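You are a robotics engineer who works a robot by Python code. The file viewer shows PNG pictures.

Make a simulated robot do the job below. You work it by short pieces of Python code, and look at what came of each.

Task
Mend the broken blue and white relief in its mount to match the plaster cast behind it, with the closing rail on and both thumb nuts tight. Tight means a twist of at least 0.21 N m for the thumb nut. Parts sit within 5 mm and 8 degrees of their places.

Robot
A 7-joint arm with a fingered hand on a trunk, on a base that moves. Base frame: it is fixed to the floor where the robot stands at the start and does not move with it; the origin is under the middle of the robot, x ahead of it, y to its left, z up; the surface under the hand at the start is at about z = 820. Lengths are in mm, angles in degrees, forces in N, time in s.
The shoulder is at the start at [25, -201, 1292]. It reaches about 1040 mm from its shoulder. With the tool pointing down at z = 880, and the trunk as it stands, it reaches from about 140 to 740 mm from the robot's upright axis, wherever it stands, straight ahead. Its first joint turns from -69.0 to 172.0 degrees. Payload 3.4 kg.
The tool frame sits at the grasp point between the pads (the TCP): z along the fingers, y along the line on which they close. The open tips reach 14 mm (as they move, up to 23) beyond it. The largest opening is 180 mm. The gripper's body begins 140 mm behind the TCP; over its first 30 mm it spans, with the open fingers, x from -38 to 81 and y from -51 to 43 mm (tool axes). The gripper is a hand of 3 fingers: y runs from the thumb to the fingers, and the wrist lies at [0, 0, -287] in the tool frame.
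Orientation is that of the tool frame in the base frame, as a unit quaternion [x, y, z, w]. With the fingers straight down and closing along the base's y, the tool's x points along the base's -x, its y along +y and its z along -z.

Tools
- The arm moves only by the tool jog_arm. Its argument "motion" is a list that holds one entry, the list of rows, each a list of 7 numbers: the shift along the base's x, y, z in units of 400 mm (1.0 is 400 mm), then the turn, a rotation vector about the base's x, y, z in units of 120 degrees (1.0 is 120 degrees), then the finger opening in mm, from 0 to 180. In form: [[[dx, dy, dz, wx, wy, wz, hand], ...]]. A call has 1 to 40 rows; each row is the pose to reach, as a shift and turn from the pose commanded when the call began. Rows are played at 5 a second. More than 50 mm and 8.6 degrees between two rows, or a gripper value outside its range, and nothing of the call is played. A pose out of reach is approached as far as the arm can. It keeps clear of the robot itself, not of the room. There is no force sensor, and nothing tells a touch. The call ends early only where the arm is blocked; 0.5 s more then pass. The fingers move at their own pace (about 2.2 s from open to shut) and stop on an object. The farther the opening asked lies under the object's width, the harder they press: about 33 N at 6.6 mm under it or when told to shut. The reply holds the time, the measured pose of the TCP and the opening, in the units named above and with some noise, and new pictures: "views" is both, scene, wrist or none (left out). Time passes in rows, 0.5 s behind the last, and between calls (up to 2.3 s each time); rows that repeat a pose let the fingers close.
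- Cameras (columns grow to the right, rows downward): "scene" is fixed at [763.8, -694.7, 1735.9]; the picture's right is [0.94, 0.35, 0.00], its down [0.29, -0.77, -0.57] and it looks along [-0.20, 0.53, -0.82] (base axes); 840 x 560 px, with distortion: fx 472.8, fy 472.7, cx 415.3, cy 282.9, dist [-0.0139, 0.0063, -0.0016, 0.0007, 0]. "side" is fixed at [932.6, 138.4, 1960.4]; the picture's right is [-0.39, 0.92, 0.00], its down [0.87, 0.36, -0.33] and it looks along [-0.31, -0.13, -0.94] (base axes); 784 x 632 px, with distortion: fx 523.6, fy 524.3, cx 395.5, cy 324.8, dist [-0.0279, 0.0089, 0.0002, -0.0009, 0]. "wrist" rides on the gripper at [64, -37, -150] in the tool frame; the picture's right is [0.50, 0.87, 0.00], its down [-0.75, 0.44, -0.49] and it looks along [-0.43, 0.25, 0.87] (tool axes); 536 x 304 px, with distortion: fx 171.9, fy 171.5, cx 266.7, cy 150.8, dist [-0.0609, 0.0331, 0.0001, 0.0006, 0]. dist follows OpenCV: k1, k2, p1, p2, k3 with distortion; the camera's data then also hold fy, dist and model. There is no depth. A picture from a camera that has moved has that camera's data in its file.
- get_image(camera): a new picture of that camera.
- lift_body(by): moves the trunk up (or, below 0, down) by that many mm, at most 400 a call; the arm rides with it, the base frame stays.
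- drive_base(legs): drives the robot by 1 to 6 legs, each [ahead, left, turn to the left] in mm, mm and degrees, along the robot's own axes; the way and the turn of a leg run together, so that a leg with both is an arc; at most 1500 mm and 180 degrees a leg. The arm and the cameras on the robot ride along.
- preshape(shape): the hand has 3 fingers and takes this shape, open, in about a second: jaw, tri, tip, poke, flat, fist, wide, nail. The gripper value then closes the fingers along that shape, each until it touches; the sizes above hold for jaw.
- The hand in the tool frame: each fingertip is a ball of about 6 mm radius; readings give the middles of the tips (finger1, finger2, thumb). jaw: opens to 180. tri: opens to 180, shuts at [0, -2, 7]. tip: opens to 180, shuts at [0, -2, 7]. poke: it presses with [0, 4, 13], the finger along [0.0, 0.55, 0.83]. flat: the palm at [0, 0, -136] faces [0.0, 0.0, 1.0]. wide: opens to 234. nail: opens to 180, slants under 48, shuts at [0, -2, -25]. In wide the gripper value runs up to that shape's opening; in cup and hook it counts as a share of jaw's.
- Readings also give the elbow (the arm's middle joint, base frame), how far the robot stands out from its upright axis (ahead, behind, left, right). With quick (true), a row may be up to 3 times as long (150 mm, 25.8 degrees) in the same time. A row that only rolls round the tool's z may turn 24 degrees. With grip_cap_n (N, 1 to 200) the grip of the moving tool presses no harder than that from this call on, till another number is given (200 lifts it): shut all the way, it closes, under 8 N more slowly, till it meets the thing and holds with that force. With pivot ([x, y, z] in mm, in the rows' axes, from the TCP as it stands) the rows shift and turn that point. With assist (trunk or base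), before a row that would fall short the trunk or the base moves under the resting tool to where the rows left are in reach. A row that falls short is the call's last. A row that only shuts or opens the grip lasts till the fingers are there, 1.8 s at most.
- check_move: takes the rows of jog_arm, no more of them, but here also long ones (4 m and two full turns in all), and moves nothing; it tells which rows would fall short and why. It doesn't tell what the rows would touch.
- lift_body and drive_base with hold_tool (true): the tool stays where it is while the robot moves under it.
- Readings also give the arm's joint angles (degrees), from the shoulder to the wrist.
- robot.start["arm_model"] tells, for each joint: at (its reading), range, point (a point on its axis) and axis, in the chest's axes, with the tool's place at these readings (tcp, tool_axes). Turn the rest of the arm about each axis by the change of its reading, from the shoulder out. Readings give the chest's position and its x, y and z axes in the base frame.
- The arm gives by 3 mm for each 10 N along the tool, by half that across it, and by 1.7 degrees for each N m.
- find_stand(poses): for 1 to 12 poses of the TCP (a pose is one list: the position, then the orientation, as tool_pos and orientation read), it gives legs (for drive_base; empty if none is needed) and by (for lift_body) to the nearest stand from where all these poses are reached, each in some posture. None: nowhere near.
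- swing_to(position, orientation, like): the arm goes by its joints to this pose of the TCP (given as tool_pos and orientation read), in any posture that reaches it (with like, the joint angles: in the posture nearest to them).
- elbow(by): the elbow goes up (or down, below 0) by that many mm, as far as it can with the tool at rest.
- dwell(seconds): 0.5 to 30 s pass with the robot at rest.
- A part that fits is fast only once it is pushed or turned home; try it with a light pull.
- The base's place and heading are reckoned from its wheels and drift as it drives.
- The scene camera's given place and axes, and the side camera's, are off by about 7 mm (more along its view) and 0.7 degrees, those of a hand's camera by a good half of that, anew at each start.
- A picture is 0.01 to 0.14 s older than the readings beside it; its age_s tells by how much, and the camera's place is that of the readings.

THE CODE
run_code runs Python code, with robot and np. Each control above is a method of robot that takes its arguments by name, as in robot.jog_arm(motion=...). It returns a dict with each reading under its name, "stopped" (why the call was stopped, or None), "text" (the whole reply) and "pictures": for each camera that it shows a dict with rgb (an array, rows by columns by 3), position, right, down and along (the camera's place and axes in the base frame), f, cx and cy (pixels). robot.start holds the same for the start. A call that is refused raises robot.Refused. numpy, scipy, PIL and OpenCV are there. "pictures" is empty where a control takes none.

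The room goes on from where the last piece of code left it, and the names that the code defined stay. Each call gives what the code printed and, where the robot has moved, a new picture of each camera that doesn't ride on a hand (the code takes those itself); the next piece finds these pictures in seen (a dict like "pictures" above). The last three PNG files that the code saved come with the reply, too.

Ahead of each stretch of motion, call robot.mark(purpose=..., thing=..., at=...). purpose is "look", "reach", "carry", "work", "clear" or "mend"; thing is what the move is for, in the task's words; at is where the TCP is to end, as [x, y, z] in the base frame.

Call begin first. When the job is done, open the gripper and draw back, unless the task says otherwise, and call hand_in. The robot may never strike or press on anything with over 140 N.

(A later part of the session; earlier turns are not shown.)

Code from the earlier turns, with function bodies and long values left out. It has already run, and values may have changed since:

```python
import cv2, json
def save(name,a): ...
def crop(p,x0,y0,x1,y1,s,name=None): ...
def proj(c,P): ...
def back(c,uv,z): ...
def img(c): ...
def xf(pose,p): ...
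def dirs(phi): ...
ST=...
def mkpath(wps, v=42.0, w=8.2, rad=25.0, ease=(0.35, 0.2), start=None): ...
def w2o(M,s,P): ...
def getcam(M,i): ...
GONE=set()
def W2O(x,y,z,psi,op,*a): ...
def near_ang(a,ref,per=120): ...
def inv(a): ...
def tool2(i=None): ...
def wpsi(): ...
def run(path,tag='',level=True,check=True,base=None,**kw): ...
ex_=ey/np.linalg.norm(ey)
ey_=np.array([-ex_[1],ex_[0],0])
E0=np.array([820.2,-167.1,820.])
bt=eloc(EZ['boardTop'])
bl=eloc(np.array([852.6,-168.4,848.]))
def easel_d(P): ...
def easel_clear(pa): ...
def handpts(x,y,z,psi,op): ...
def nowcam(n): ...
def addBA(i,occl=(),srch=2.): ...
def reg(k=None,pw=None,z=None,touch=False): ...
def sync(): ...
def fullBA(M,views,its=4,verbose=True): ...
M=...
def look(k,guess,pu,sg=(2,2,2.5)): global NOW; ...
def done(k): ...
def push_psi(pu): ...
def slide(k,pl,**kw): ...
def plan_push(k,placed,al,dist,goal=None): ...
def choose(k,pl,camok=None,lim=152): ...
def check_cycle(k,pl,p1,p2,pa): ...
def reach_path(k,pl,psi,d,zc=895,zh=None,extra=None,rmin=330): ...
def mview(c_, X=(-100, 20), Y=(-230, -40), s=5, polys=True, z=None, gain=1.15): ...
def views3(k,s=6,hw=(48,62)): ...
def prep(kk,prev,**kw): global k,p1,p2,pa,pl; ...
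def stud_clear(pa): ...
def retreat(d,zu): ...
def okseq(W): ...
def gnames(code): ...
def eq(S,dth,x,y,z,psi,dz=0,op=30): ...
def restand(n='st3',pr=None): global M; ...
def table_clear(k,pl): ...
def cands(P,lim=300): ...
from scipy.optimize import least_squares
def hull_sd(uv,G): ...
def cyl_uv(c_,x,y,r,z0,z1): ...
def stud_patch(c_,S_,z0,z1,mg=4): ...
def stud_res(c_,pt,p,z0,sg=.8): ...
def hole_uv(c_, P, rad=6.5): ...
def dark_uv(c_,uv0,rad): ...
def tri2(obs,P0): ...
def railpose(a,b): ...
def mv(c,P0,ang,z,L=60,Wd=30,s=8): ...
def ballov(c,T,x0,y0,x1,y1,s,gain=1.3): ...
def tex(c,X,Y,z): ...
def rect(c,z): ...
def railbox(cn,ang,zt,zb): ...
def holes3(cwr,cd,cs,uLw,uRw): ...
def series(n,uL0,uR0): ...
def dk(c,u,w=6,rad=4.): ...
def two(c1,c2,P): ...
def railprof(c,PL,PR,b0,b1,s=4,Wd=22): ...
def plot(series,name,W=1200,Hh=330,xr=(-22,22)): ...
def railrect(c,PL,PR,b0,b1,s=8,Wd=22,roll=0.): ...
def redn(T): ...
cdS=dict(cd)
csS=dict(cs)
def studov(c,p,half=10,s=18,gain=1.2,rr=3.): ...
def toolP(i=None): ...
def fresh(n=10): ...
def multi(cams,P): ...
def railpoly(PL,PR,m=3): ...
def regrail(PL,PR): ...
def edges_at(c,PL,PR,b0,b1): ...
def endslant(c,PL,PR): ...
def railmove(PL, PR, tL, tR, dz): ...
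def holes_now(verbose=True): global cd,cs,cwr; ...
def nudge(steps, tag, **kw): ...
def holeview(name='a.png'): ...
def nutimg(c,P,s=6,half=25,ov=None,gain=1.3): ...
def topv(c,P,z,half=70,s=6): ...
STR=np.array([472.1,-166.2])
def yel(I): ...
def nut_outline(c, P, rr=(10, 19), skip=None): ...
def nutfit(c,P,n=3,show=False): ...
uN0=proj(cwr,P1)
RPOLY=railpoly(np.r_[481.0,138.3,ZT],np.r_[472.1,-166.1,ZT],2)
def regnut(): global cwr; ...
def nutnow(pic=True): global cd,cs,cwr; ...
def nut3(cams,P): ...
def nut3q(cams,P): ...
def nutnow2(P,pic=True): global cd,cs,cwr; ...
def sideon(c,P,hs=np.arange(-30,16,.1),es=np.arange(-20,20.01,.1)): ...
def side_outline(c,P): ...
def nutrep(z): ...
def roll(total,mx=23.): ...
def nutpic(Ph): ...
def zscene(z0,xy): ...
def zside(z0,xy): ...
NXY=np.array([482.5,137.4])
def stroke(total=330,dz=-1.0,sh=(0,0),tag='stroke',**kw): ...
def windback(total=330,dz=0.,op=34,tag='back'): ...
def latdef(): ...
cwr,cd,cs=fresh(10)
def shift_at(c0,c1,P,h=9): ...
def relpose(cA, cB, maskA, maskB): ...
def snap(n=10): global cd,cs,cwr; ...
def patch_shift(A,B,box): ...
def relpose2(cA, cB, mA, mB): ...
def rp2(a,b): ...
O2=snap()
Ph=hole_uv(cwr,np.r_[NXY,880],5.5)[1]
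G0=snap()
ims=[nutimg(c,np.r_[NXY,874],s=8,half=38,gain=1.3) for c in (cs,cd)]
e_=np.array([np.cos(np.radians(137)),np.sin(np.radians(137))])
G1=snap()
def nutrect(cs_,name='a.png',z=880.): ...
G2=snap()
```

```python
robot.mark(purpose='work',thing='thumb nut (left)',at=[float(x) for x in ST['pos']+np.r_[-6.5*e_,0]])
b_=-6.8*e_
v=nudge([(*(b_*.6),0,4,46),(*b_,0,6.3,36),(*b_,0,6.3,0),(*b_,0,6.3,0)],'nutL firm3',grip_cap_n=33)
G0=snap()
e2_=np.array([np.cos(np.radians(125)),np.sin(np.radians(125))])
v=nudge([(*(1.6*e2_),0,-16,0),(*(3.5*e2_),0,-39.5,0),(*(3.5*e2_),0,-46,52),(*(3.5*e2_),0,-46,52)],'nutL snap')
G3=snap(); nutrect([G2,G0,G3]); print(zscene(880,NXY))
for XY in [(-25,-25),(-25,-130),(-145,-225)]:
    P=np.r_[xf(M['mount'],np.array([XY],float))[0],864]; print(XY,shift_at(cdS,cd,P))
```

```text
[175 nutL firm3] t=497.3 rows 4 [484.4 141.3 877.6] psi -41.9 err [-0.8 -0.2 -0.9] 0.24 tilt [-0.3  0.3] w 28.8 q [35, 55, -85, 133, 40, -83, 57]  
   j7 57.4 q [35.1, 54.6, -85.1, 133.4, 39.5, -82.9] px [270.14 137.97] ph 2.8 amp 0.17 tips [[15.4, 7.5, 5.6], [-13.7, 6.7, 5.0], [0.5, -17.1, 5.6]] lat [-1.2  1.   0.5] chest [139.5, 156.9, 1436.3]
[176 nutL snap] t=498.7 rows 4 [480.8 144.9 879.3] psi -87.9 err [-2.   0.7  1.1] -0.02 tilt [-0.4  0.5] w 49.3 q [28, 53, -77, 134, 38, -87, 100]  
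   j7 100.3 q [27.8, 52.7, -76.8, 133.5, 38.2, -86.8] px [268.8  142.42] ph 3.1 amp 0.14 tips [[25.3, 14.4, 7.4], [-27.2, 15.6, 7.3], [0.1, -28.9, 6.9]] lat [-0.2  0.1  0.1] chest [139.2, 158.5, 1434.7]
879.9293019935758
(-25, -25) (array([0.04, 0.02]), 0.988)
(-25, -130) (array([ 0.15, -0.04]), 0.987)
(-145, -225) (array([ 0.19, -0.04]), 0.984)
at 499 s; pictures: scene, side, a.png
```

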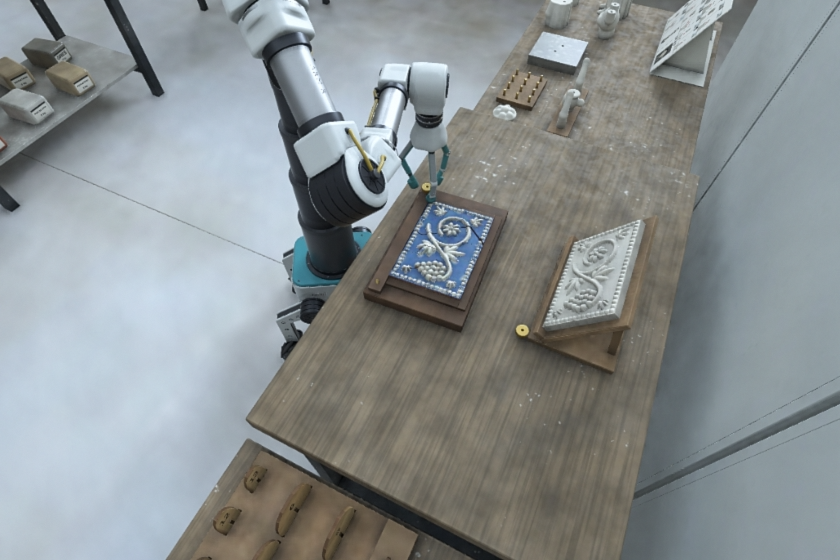

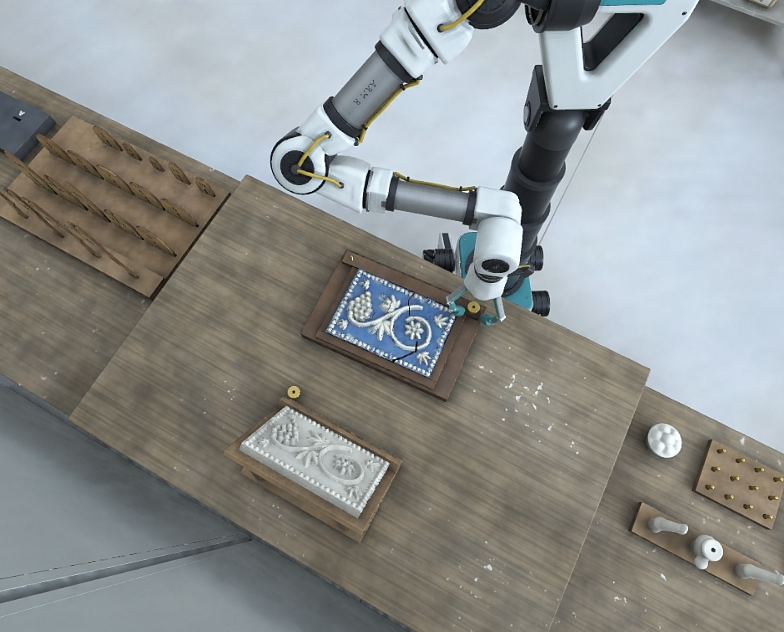

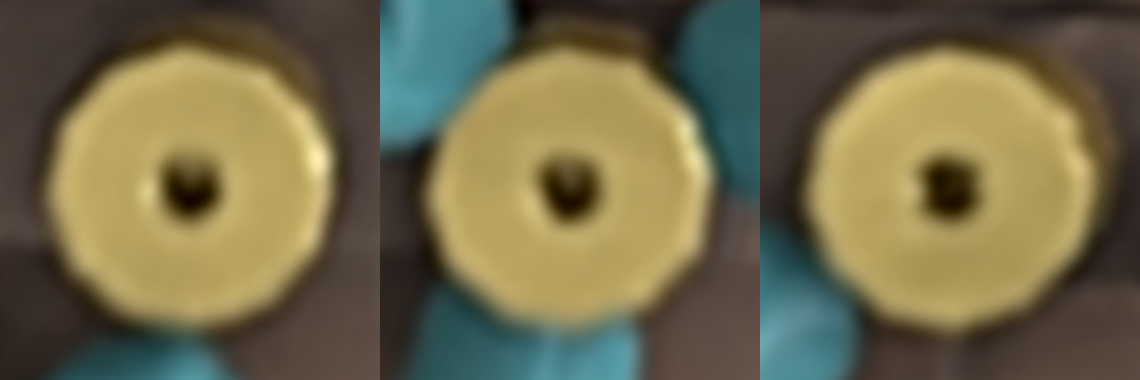

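```python
Z_before=zscene(880,NXY)
b_=-3.3*e2_+np.array([0.,.3]); A_=roll(76)
rows_=[(*(b_*min(1,a/50)),2.5*min(1,a/7)-2.8*np.clip((a-45)/31,0,1),a,40) for a in A_]+[(*b_,-.3,76,0),(*b_,-.3,76,0)]
v=nudge(rows_,'nutL firm4',grip_cap_n=30)
G0=snap()
v=nudge([(0,0,0,-a,0) for a in (12,35,58,81,104)]+[(0,0,0,-118,46),(0,0,1,-120,46),(0,0,3,-120,46)],'nutL long twist')
G4=snap(); nutrect([G3,G0,G4]); print(zscene(880,NXY))
for XY in [(-25,-25),(-25,-130),(-145,-225)]:
    P=np.r_[xf(M['mount'],np.array([XY],float))[0],864]; print(XY,shift_at(cdS,cd,P))
```

```text
[177 nutL firm4] t=502.9 rows 8 [483.  141.8 878.2] psi -12.1 err [-0.9 -0.3 -0.1] -0.27 tilt [-0.4  0. ] w 23.8 q [40, 55, -91, 133, 40, -81, 30]  
   j7 30.3 q [40.4, 54.6, -91.1, 133.4, 40.4, -81.1] px [268.45 138.53] ph 3.8 amp 0.16 tips [[12.6, 8.7, 6.7], [-12.7, 8.6, 7.1], [-0.4, -17.5, 6.5]] lat [ 1.2 -1.1 -0.4] chest [139.7, 156.9, 1435.3]
[178 nutL long twist] t=505.8 rows 8 [484.1 142.7 883.4] psi -132.0 err [0.7 0.7 2.1] 0.19 tilt [-0.   0.4] w 46.3 q [21, 51, -69, 134, 36, -90, 141]  
numpy/_core/_methods.py:222: RuntimeWarning: Degrees of freedom <= 0 for slice
  ret = _var(a, axis=axis, dtype=dtype, out=out, ddof=ddof,
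numpy/_core/_methods.py:180: RuntimeWarning: invalid value encountered in divide
  arrmean = um.true_divide(arrmean, div, out=arrmean,
numpy/_core/_methods.py:214: RuntimeWarning: invalid value encountered in scalar divide
  ret = ret.dtype.type(ret / rcount)
   j7 140.8 q [21.1, 50.9, -68.9, 133.5, 36.5, -90.4] px [271.96 151.91] ph 0.0 amp 0.00 tips [[25.5, 15.3, 7.5], [-25.9, 14.9, 7.6], [0.4, -30.0, 7.8]] lat [0.5 0.  0.4] chest [139.1, 159.0, 1436.3]
886.2310797519116
(-25, -25) (array([4.17, 4.5 ]), 0.91)
(-25, -130) (array([1.61, 4.42]), 0.879)
(-145, -225) (array([-1.45,  7.94]), 0.917)
at 506 s; pictures: scene, side, a.png
```

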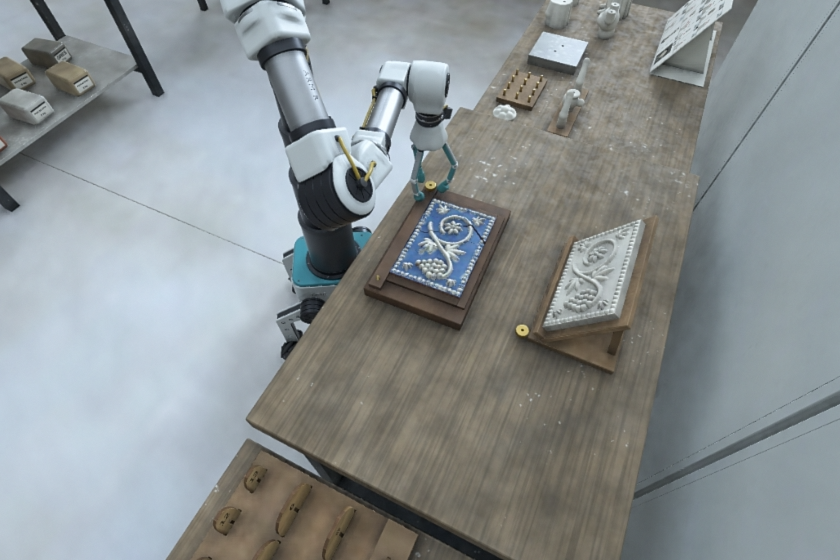

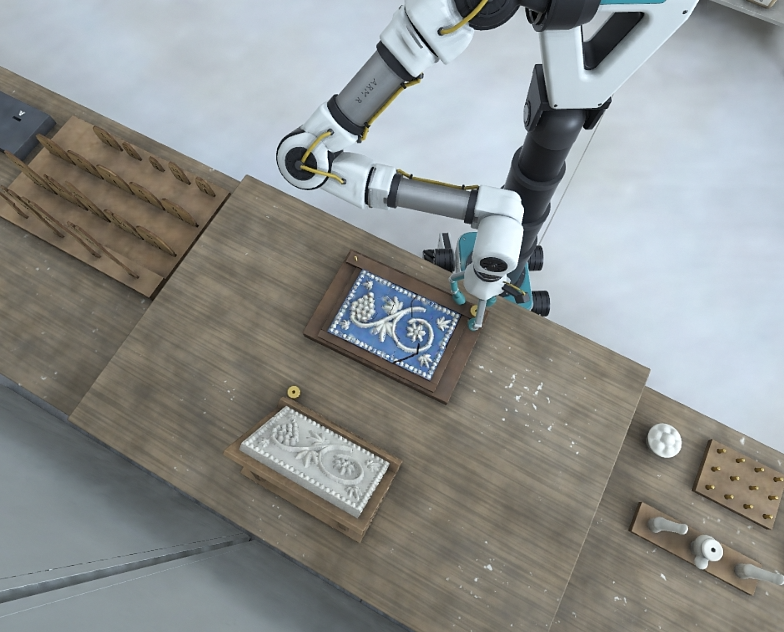

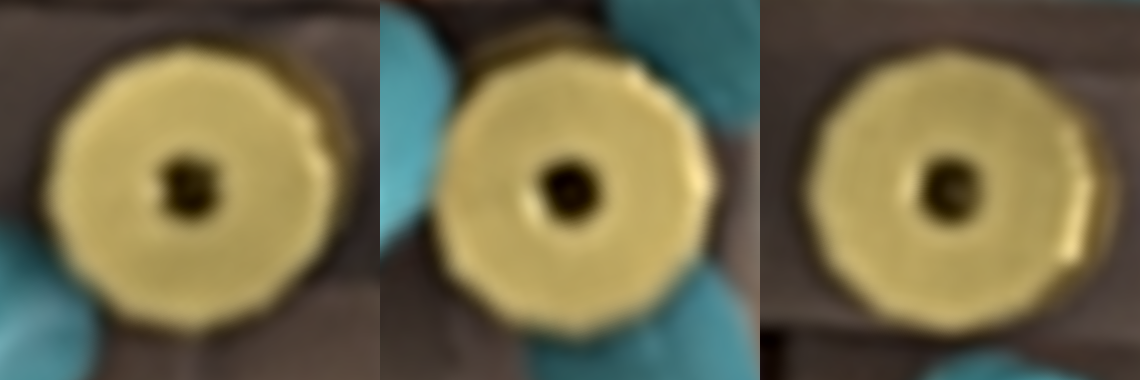

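```python
cwr,cd,cs=fresh(16); MOUNT0=M['mount'].copy()
def mrect(c,pose,z,s=3,X=(-215,30),Y=(-310,58)):
    A,B=np.meshgrid(np.arange(*X,1/s),np.arange(*Y,1/s),indexing='ij'); W_=xf(pose,np.stack([A.ravel(),B.ravel()],1)).reshape(A.shape+(2,)); uv=proj(c,np.dstack([W_,np.full(A.shape,z)]))
    return cv2.remap(img(c),np.float32(uv[...,0]),np.float32(uv[...,1]),cv2.INTER_CUBIC)
save('a.png',mrect(cd,MOUNT0,862)); save('b.png',mrect(cs,MOUNT0,862)); save('c.png',crop(cwr,0,0,536,304,2.4))
```

```text
at 506 s; pictures: a.png, b.png, c.png
```

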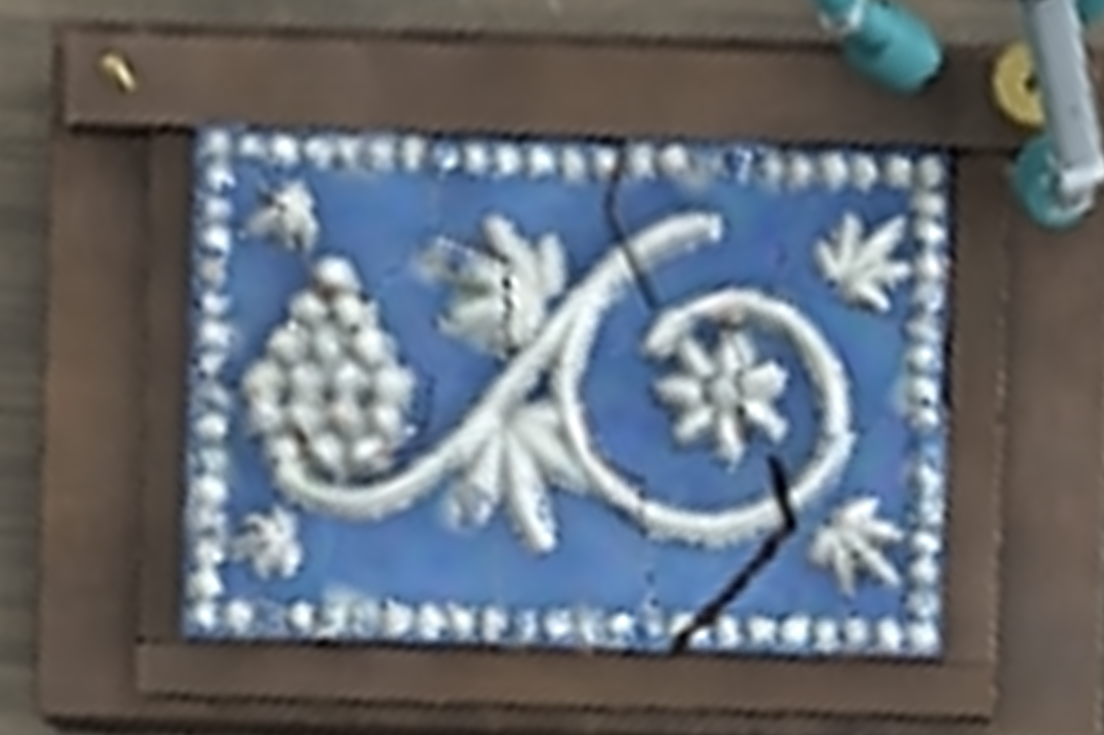

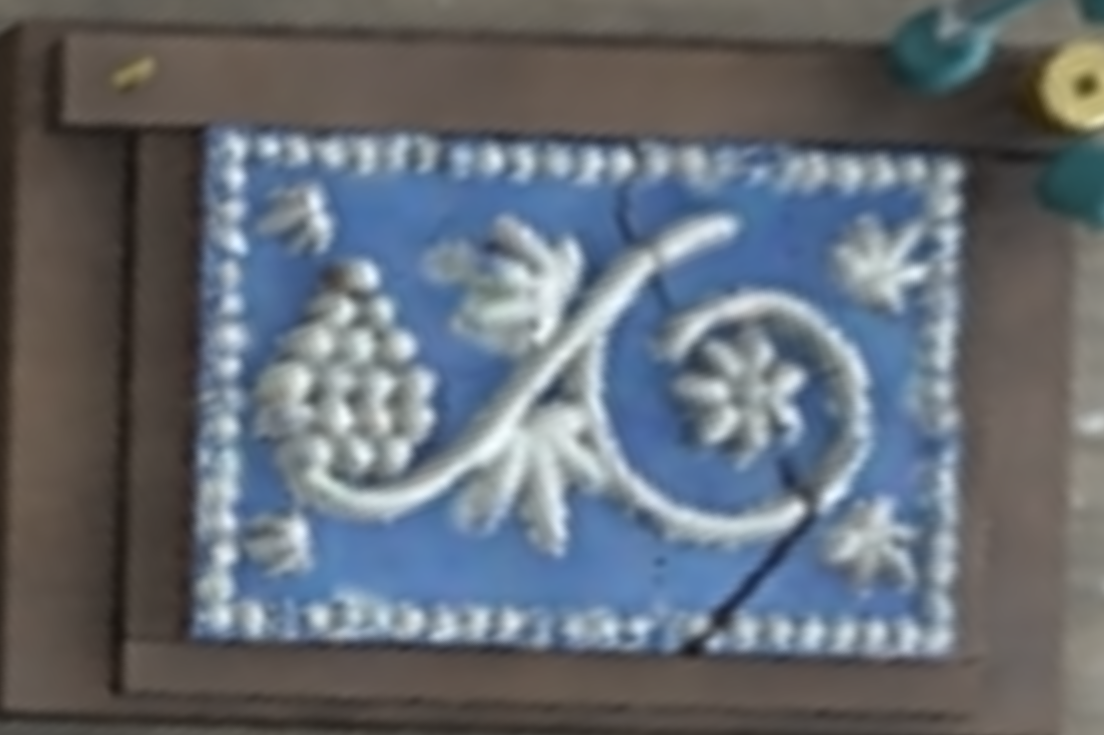

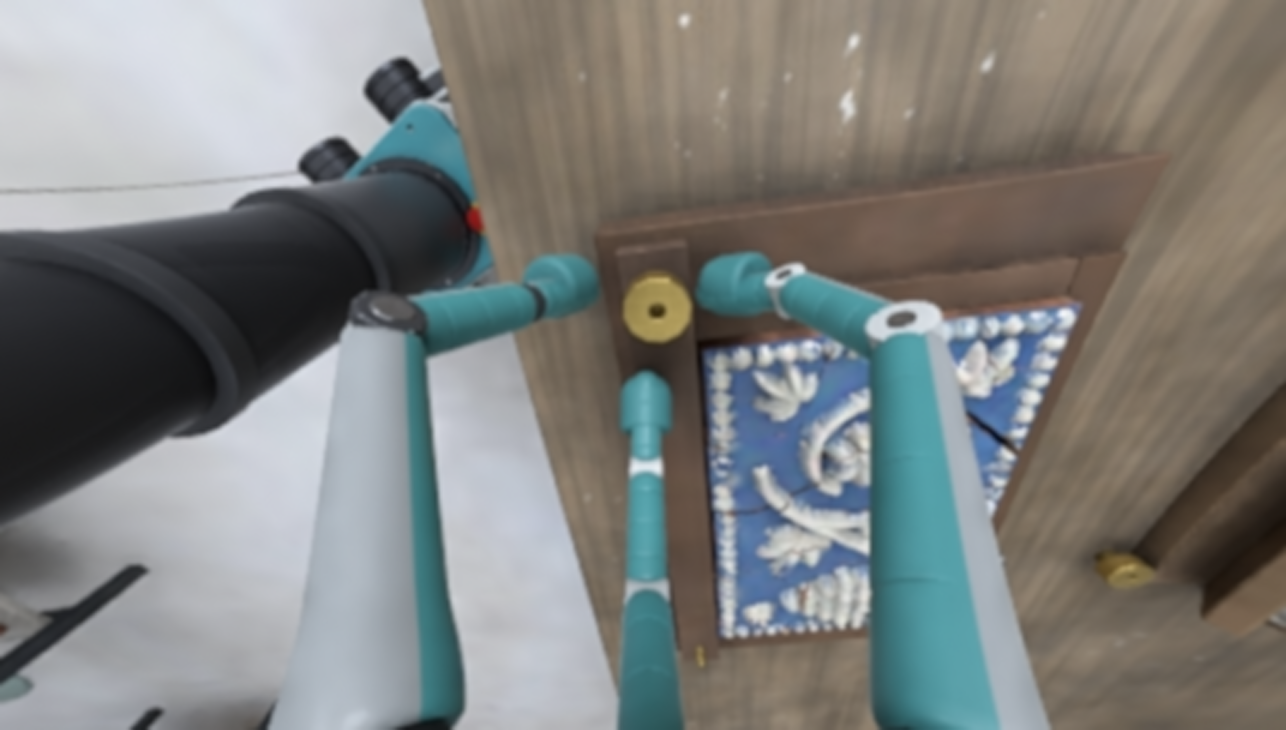

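```python
def fitmount(c0,c1,pose0,pose1,pts):
    for it in range(3):
        A_=[];B_=[]
        for (X_,Y_,z) in pts:
            g=np.arange(-20,20.1,1.); Xg,Yg=np.meshgrid(X_+g,Y_+g,indexing='ij'); q=np.stack([Xg.ravel(),Yg.ravel()],1)
            def rec(c,p):
                uv=proj(c,np.c_[xf(p,q),np.full(len(q),z)]).reshape(41,41,2); return cv2.remap(np.float32(img(c).mean(2)),np.float32(uv[...,0]),np.float32(uv[...,1]),cv2.INTER_CUBIC)
            a,b=rec(c0,pose0),rec(c1,pose1)
            try: cc,Wm=cv2.findTransformECC(np.ascontiguousarray(a[5:-5,5:-5]),b,np.float32([[1,0,5],[0,1,5]]),cv2.MOTION_TRANSLATION,(3,60,1e-5),None,3)
            except cv2.error: continue
            if cc>.93: A_.append([X_,Y_]); B_.append(xf(pose1,np.array([[X_+Wm[1,2]-5,Y_+Wm[0,2]-5]]))[0])
        A_=np.array(A_,float);B_=np.array(B_); f=least_squares(lambda p:(xf(p,A_)-B_).ravel(),pose1,loss='soft_l1',f_scale=.3); pose1=f.x
    return pose1,np.c_[A_,-f.fun.reshape(-1,2)].round(1)
pts=[(X_,Y_,864.) for X_ in(-150,-110,-70,-20) for Y_ in(-230,-180,-130,-80,-22)]
guess=MOUNT0+[4.6,4.0,-1.65]
pd_,rd_=fitmount(cdS,cd,MOUNT0,guess,pts); ps_,rs_=fitmount(csS,cs,MOUNT0,guess,pts); print(MOUNT0,pd_,ps_); print(rd_.tolist()); print(rs_.tolist())
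MOUNT1=(pd_+ps_)/2
mv_=lambda p:xf(MOUNT1,xf(inv(MOUNT0),np.atleast_2d(p)))[0]
print('left nut',mv_(NXY),'right stud',mv_(STR))
```

```text
[667.40372574 105.86257669  -1.7547116 ] [672.31766237 109.44486038  -3.35945069] [672.0010988  109.64315222  -3.31952624]
[[-150.0, -230.0, -0.2, -0.2], [-150.0, -180.0, -0.2, -0.0], [-150.0, -130.0, 0.7, 0.0], [-150.0, -80.0, -0.4, 0.1], [-110.0, -180.0, -0.6, 0.4], [-110.0, -130.0, 0.4, -0.2], [-110.0, -80.0, 0.1, -0.0], [-110.0, -22.0, -0.5, 0.2], [-70.0, -180.0, 0.3, -0.2], [-70.0, -130.0, 0.2, 0.0], [-70.0, -80.0, 0.2, -0.1], [-70.0, -22.0, -0.1, 0.1], [-20.0, -180.0, -0.3, -0.1], [-20.0, -130.0, 0.4, -0.1], [-20.0, -80.0, -0.0, 0.1], [-20.0, -22.0, -0.0, 0.1]]
[[-150.0, -230.0, -0.0, -0.1], [-150.0, -130.0, 0.5, 0.3], [-150.0, -80.0, -0.6, 0.0], [-110.0, -230.0, 0.4, -0.2], [-110.0, -180.0, -0.3, 0.2], [-110.0, -130.0, 0.1, -0.1], [-110.0, -80.0, -0.2, 0.3], [-110.0, -22.0, -0.1, 0.2], [-70.0, -230.0, -0.5, 0.1], [-70.0, -180.0, 0.1, 0.0], [-70.0, -130.0, 0.2, 0.0], [-70.0, -80.0, -0.4, 0.1], [-70.0, -22.0, 0.5, -0.5], [-20.0, -230.0, 0.4, -0.3], [-20.0, -80.0, -0.2, -0.2], [-20.0, -22.0, 0.0, 0.1]]
left nut [488.1985813  146.18307271] right stud [ 469.4061833 -157.0131769]
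at 506 s; pictures: none, as the robot has not moved
```

```python
M['mount']=MOUNT1.copy(); STR=mv_(STR); NXYL=mv_(NXY); RPOLY=xf(MOUNT1,xf(inv(MOUNT0),RPOLY))
NR=np.array([805.6,-157.4])
def clear_pose(x,y,z,psi,op):
    P,Rr=handpts(x,y,z,psi,op); r=op/2+6; ex=np.array([[*(np.array([x,y])+u*(r+8)),z-2] for u in dirs(psi+30)]); P=np.vstack([P,ex]); Rr=np.r_[Rr,[11.5]*3]
    d=easel_d(P)-Rr; j=d.argmin(); return round(d[j],1),(P[j]-[x,y,z]).round().tolist()
for ps in np.arange(20.6,141,10): print(round(ps),[round(a%360) for a in ps+np.array([30,150,270])],clear_pose(*NR,839,ps,36),clear_pose(*NR,839,ps,22),clear_pose(*NR,850,ps,36)[0])
print(ex_,E0,bl,bt)
def ov(c,z,name):
    a=topv(c,NR,z,60,7)
    for poly,col in (([[0,0],[60,0],[60,80],[0,80],[0,0]],(0,255,0)),):
        Q=np.array([E0[:2]+p[0]*ex_[:2]+p[1]*ey_[:2] for p in poly]); cv2.polylines(a,[np.int32(((Q-NR+60)*7)[:,::-1])],False,col,1)
    return a
save('a.png',np.hstack([ov(getcam(M,134),833.5,''),ov(cd,833.5,'')])[:, :])
```

```text
21 [51, 171, 291] (np.float64(-8.8), [26.0, 31.0, 16.0]) (np.float64(-8.2), [23.0, 28.0, 18.0]) -10.3
31 [61, 181, 301] (np.float64(-7.3), [21.0, 38.0, 18.0]) (np.float64(-5.0), [12.0, 22.0, -2.0]) -5.8
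41 [71, 191, 311] (np.float64(-2.8), [11.0, 30.0, -2.0]) (np.float64(-2.8), [12.0, -14.0, -5.0]) -0.4
51 [81, 201, 321] (np.float64(-2.1), [19.0, -16.0, -5.0]) (np.float64(-5.8), [14.0, -11.0, -5.0]) -4.1
61 [91, 211, 331] (np.float64(-6.8), [28.0, -16.0, 8.0]) (np.float64(-7.7), [25.0, -14.0, 10.0]) -8.6
71 [101, 221, 341] (np.float64(-10.8), [31.0, -11.0, 8.0]) (np.float64(-9.9), [27.0, -9.0, 10.0]) -11.5
81 [111, 231, 351] (np.float64(-10.8), [32.0, -5.0, 8.0]) (np.float64(-10.2), [28.0, -5.0, 10.0]) -11.5
91 [121, 241, 1] (np.float64(-10.8), [33.0, 0.0, 8.0]) (np.float64(-10.2), [28.0, 0.0, 10.0]) -11.5
101 [131, 251, 11] (np.float64(-10.8), [32.0, 6.0, 8.0]) (np.float64(-9.7), [28.0, 5.0, 10.0]) -11.5
111 [141, 261, 21] (np.float64(-10.2), [33.0, 12.0, 10.0]) (np.float64(-9.5), [29.0, 11.0, 13.0]) -11.5
121 [151, 271, 31] (np.float64(-10.2), [30.0, 18.0, 10.0]) (np.float64(-9.5), [27.0, 16.0, 13.0]) -11.5
131 [161, 281, 41] (np.float64(-9.5), [29.0, 25.0, 13.0]) (np.float64(-8.8), [26.0, 22.0, 16.0]) -11.5
141 [171, 291, 51] (np.float64(-8.8), [26.0, 31.0, 16.0]) (np.float64(-8.2), [23.0, 28.0, 18.0]) -10.3
[ 0.99504119 -0.09946375  0.        ] [ 820.2 -167.1  820. ] [32.36863732  1.92907181 28.        ] [151.37745726   0.43108214 183.8231054 ]
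at 506 s; pictures: a.png
```

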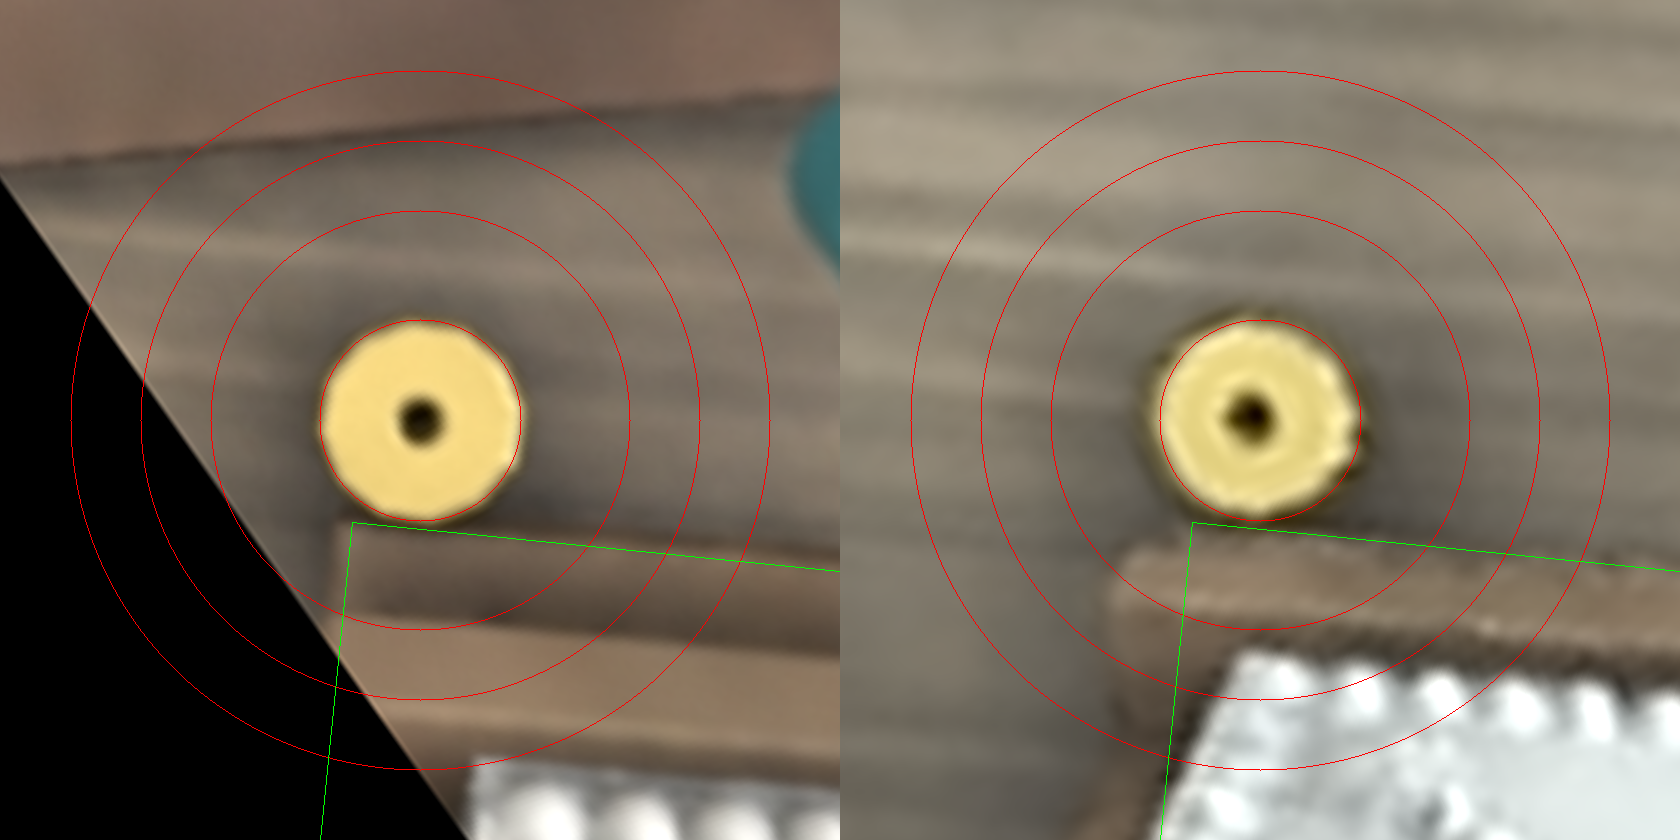

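```python
E0_old=E0.copy(); E0=np.array([819.8,-168.2,820.])
def fingerpts(c,ang,r,z):
    u=np.array([np.cos(np.radians(ang)),np.sin(np.radians(ang))]); kn=np.interp(r,[6,30,43,96],[57,69,74,92]); prof=[(r,7,6),(r+8,2,11),(r+14,-6,11.5),(r+22,-21,7.5),(kn,-73,9)]; P=[];Rr=[]
    for (r0,z0,a0),(r1,z1,a1) in zip(prof,prof[1:]):
        for t in np.linspace(0,1,6): P.append([*(c+u*(r0+(r1-r0)*t)),z-(z0+(z1-z0)*t)]); Rr.append(a0+(a1-a0)*t)
    return np.array(P),np.array(Rr)
res_=[]
for s in (0,2,3,4,5,6):
    best=None
    for a in np.arange(-5,26,1.):
        c=NR-s*np.array([np.cos(np.radians(a)),np.sin(np.radians(a))]); rc=s*.5+np.sqrt(17.2**2-(s*.866)**2); cl=[]
        for da in(60,-60):
            cl.append(min((easel_d(P)-Rr).min() for r in np.linspace(rc,rc+6,4) for z in(839.3,845,852) for P,Rr in[fingerpts(c,a+da,r,z)]))
        if best is None or min(cl)>best[0]: best=(min(cl),a,np.round(cl,1),rc)
    print(s,best)
```

```text
0 (np.float64(-2.9875408195118345), np.float64(10.0), array([-2.8, -3. ]), np.float64(17.2))
2 (np.float64(-1.5780272318572504), np.float64(10.0), array([-1.1, -1.6]), np.float64(18.112573622924167))
3 (np.float64(-0.8428916547529983), np.float64(9.0), array([-0.8, -0.6]), np.float64(18.50265849801142))
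4 (np.float64(0.012236800318357055), np.float64(9.0), array([0., 0.]), np.float64(18.847572644152628))
5 (np.float64(0.6745216116769033), np.float64(9.0), array([0.9, 0.7]), np.float64(19.146053586360942))
6 (np.float64(1.258115181249721), np.float64(9.0), array([1.8, 1.3]), np.float64(19.396389358636245))
at 506 s; pictures: none, as the robot has not moved
```

```python
ua=np.array([np.cos(np.radians(9)),np.sin(np.radians(9))]); cR=NR-5*ua
print([ (z,[round((easel_d(P)-Rr).min(),1) for da in(60,-60) for P,Rr in[fingerpts(cR,9+da,25,z)]]) for z in(839,845,852,860,868,876,890)])
t0_,z0_=tool2()
robot.mark(purpose='reach',thing='thumb nut (right)',at=[float(x) for x in w2o(M,3,[*cR,839.3])])
ps=near_ang(wpsi(),-132,360); print(ps,wpsi())
k_=wpsi()-ps
pa=mkpath([W2O(t0_[0]+2,t0_[1],908,wpsi(),46,16),W2O(cR[0]-35,cR[1]+15,908,-85+k_,38),W2O(cR[0]-4,cR[1],885,-81+k_,38,24),W2O(cR[0]-1,cR[1],864,-81+k_,38,14)],rad=25,ease=(.4,.15))
print(len(pa),pa.round(0)[:,:4].tolist(),easel_clear(pa).round(1))
v=run(pa,'over nutR')
cwr,cd,cs=fresh(10)
save('a.png',crop(cwr,170,50,370,230,5.5))
P0=hole_uv(cwr,[*NR,837.2],5.5)[1]; print(P0,nutfit(cwr,P0),tool2(),ST['r']['tool_pos'])
print('left nut',nut3q([cd,cs],[*NXYL,880]))
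u=proj(cs,[*NXYL,870]); save('b.png',np.hstack([nutimg(c,np.r_[NXYL,870],s=8,half=38,gain=1.3) for c in (cs,cd)]))
```

```text
[(839, [np.float64(0.9), np.float64(3.9)]), (845, [np.float64(1.6), np.float64(5.0)]), (852, [np.float64(1.0), np.float64(4.3)]), (860, [np.float64(2.8), np.float64(3.3)]), (868, [np.float64(5.7), np.float64(4.3)]), (876, [np.float64(10.5), np.float64(6.6)]), (890, [np.float64(19.3), np.float64(15.7)])]
-131.81945747093826 -131.81945747093826
17 [[484.0, 142.0, 889.0, -132.0], [486.0, 142.0, 900.0, -132.0], [508.0, 120.0, 908.0, -128.0], [537.0, 91.0, 908.0, -123.0], [565.0, 62.0, 908.0, -119.0], [594.0, 34.0, 908.0, -114.0], [623.0, 5.0, 908.0, -109.0], [652.0, -24.0, 908.0, -104.0], [681.0, -53.0, 908.0, -100.0], [709.0, -82.0, 908.0, -95.0], [738.0, -111.0, 908.0, -90.0], [766.0, -137.0, 906.0, -85.0], [785.0, -149.0, 894.0, -83.0], [797.0, -154.0, 881.0, -81.0], [800.0, -155.0, 872.0, -81.0], [801.0, -155.0, 866.0, -81.0], [801.0, -155.0, 864.0, -81.0]] [99.  99.  99.  99.  99.  99.  99.  99.  99.  99.  79.9 53.4 29.6 13.1  6.7  4.1  3.4]
[179 over nutR] t=510.3 rows 17 [ 801.1 -155.2  864.3] psi -81.2 err [ 0.3 -0.2  0.3] -0.11 tilt [0.1 0.1] w 37.5 q [35, 68, -60, 84, 73, -66, 30]  
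[ 805.81522864 -157.63551107  837.2       ] (array([ 805.53308151, -157.67117922,  837.2       ]), np.float64(13.914527982296523), np.float64(5.246058161012432), np.float64(0.11572730372265606), np.float64(0.2400014243746629), np.int64(103)) (array([ 799.9162485 , -158.36195193,  -81.11173475]), np.float64(864.2032337251421)) [801.0, -155.7, 864.2]
left nut (array([494.98512996, 146.7509284 , 898.48619039]), array([ 0.16, -0.32,  0.34,  0.22]))
at 510 s; pictures: scene, side, a.png, b.png
```

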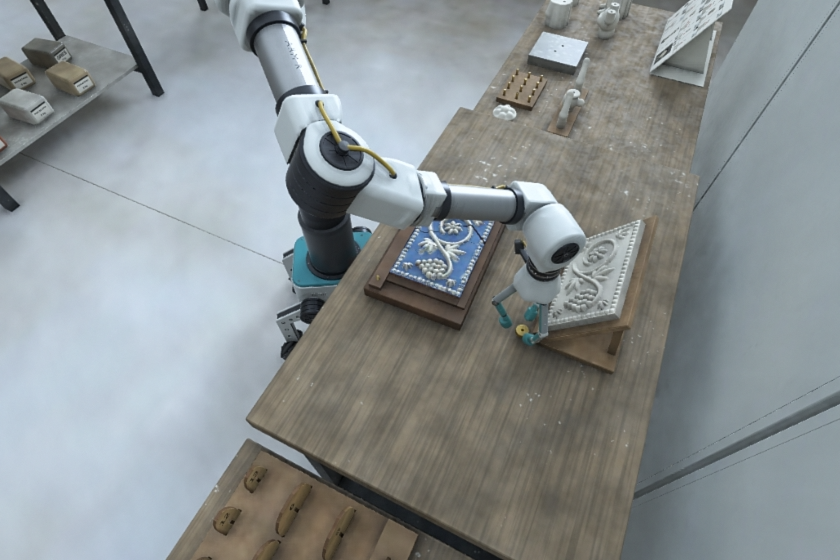

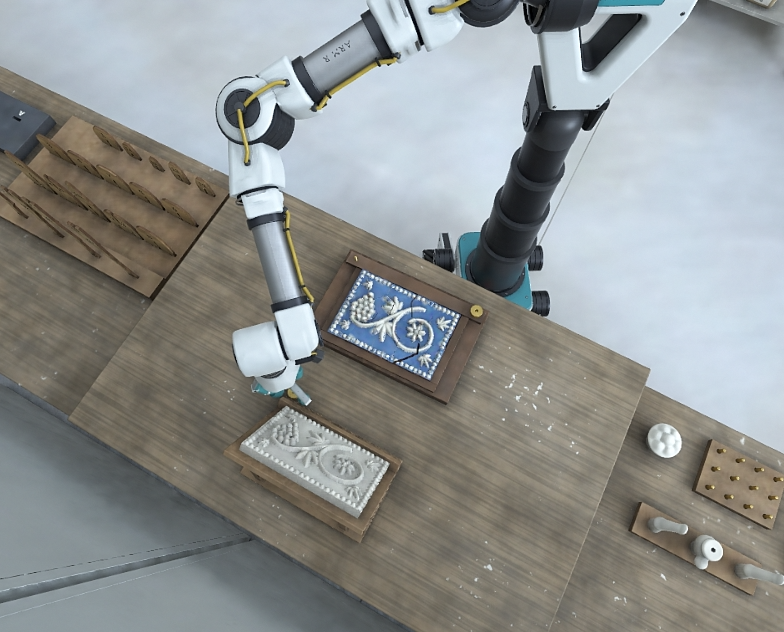

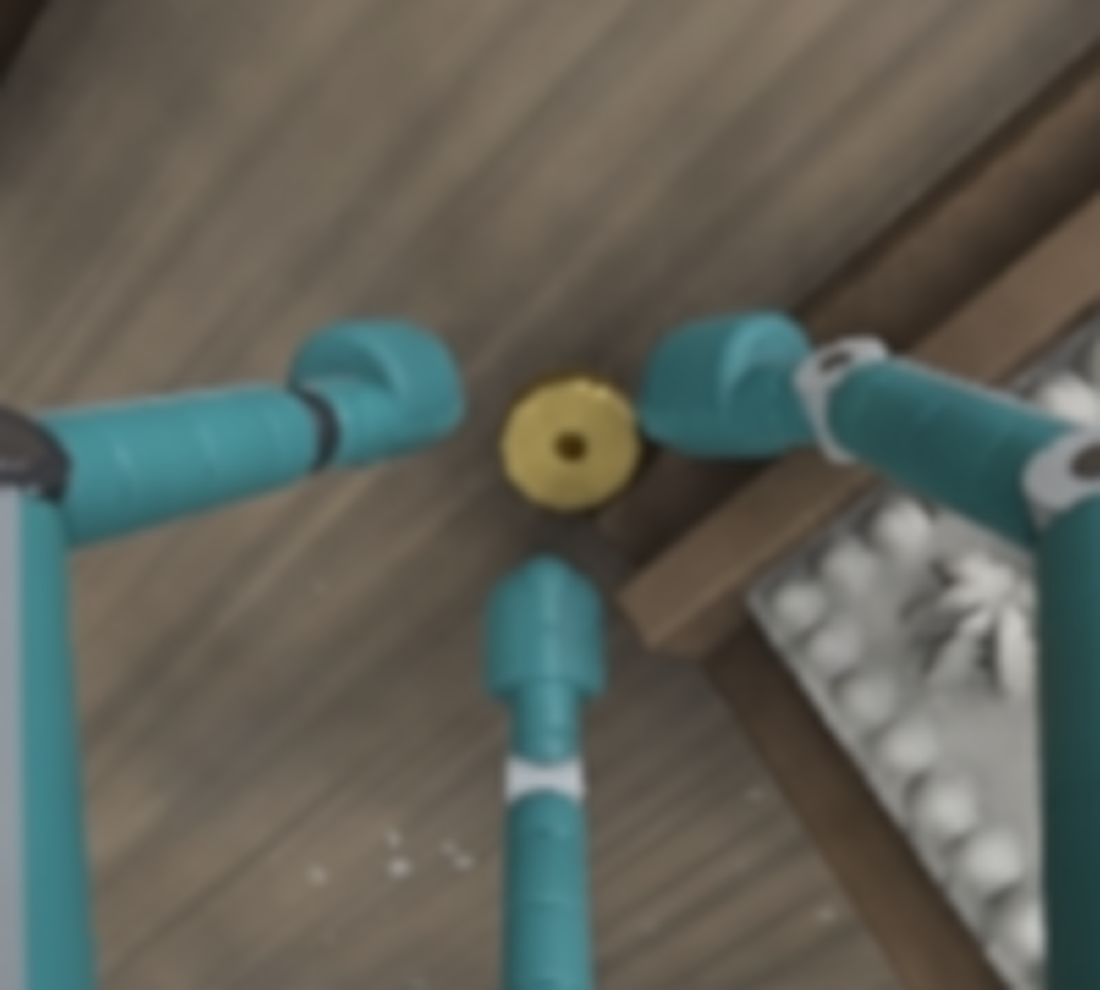

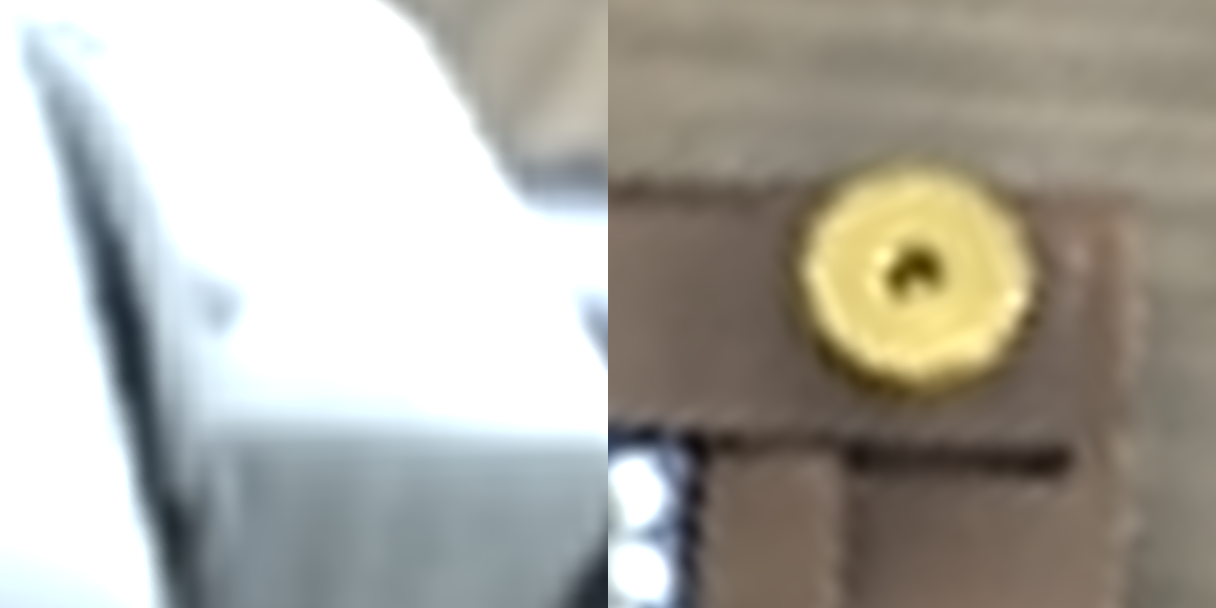

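```python
Pn=np.array([805.65,-157.65]); cR=Pn-5.2*ua
pa=mkpath([W2O(*cR,838.6,-81,38,9)],ease=(.5,.2)); print(pa.round(1))
v=run(pa,'at nutR',level=False)
cwr,cd,cs=fresh(10)
P0=hole_uv(cwr,[*Pn,837.2],5.5)[1]; pp,Rr_=toolP(); print(P0,nutfit(cwr,P0),tool2(),(P0-pp)@Rr_,ST['tips'].tolist())
save('a.png',np.hstack([crop(cwr,220,90,320,190,6)*1.3,nutimg(cs,P0,s=6,half=50)]))
```

```text
[[ 801.2 -155.2  860.8  -81.2   38. ]
 [ 801.3 -155.2  855.1  -81.2   38. ]
 [ 801.4 -155.2  848.3  -81.2   38. ]
 [ 801.6 -155.2  843.2  -81.2   38. ]
 [ 801.6 -155.3  840.   -81.1   38. ]
 [ 801.7 -155.3  838.6  -81.1   38. ]]
[180 at nutR] t=511.8 rows 6 [ 801.3 -155.5  839.6] psi -81.3 err [-0.3 -0.2  1. ] -0.12 tilt [0.2 0.1] w 37.5 q [34, 65, -60, 80, 72, -65, 29]  
[ 805.54625102 -157.79281955  837.2       ] (array([ 805.37485923, -157.67771627,  837.2       ]), np.float64(13.939553906019652), np.float64(3.490798917101839), np.float64(0.13686485351938288), np.float64(0.1619407059890028), np.int64(90)) (array([ 800.37201365, -158.54208115,  -81.11860341]), np.float64(839.0213989946817)) [-0.06111369  5.22225898  1.83736111] [[21.9, 12.3, 6.1], [-21.9, 12.2, 6.7], [0.3, -26.1, 7.0]]
at 512 s; pictures: scene, side, a.png
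```

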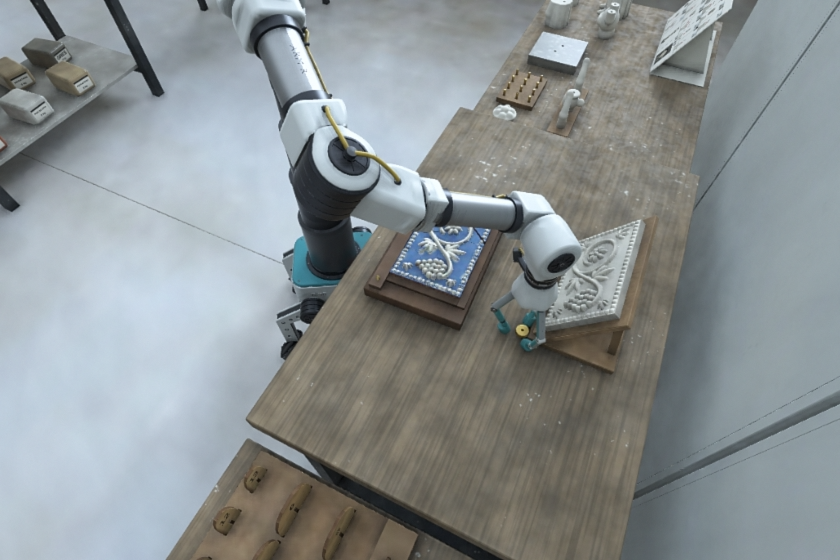

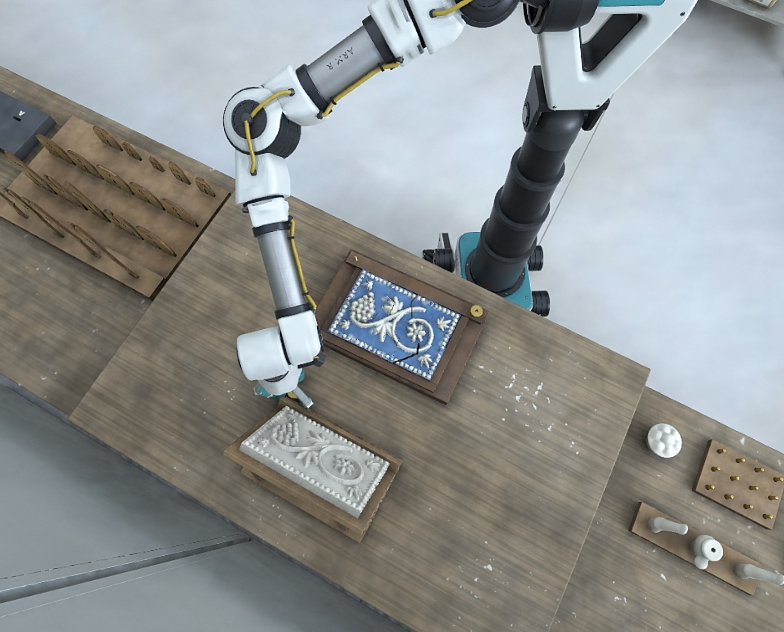

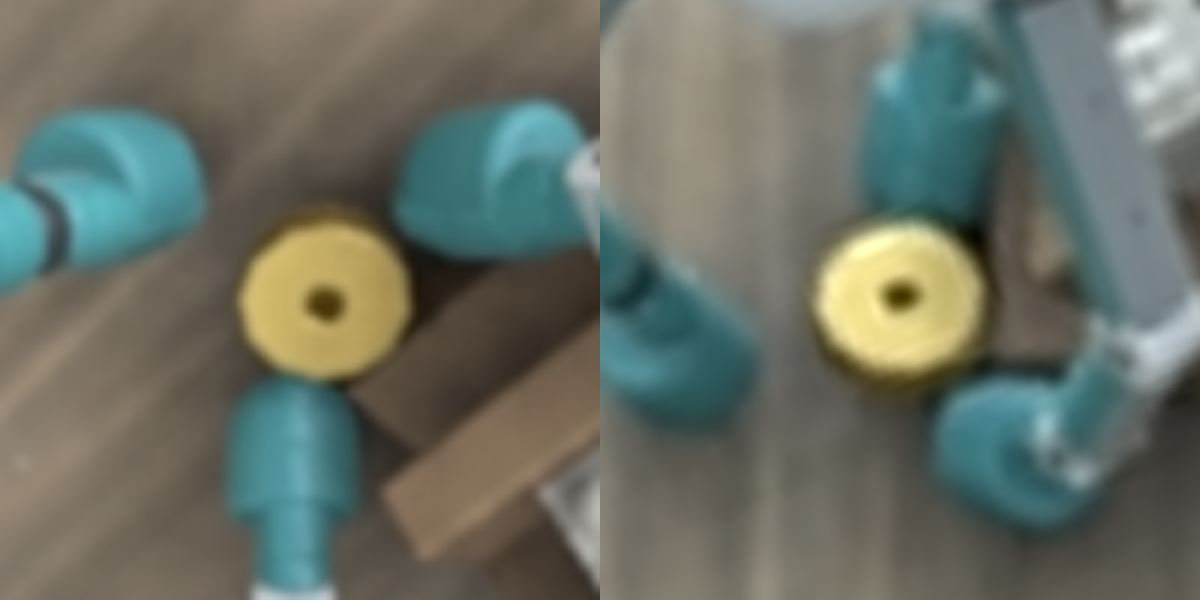

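```python
v=nudge([(0,0,0,0,8),(0,0,0,0,8)],'nutR gripped',grip_cap_n=7.5); GONE.add('nutR') if isinstance(GONE,set) else GONE.append('nutR')
cwr,cd,cs=fresh(10)
P0=hole_uv(cwr,P0-np.r_[1.5*ua,0],5.5)[1]; pp,Rr_=toolP(); print(P0,nutfit(cwr,P0),tool2(),(P0-pp)@Rr_,ST['tips'].tolist())
save('a.png',np.hstack([crop(cwr,220,90,320,190,6)*1.3,nutimg(cs,P0,s=6,half=50)]))
```

```text
[181 nutR gripped] t=513.1 rows 2 [ 801.4 -155.5  839.2] psi -81.3 err [-0.1 -0.1  0.2] -0.0 tilt [0.2 0.1] w 21.4 q [34, 65, -60, 80, 72, -64, 29]  
[ 804.8653695 -159.6443078  837.2      ] (array([ 804.64555284, -159.49552392,  837.2       ]), np.float64(13.998519125063615), np.float64(3.396189140535114), np.float64(0.13092452376614855), np.float64(0.16791041485405436), np.int64(54)) (array([ 800.33687333, -158.59746108,  -81.12298882]), np.float64(839.1046565992276)) [-1.73535333  4.30671356  1.91615488] [[14.6, 7.9, 6.7], [-17.1, 10.1, 6.7], [-0.2, -14.3, 6.0]]
at 513 s; pictures: scene, side, a.png
```

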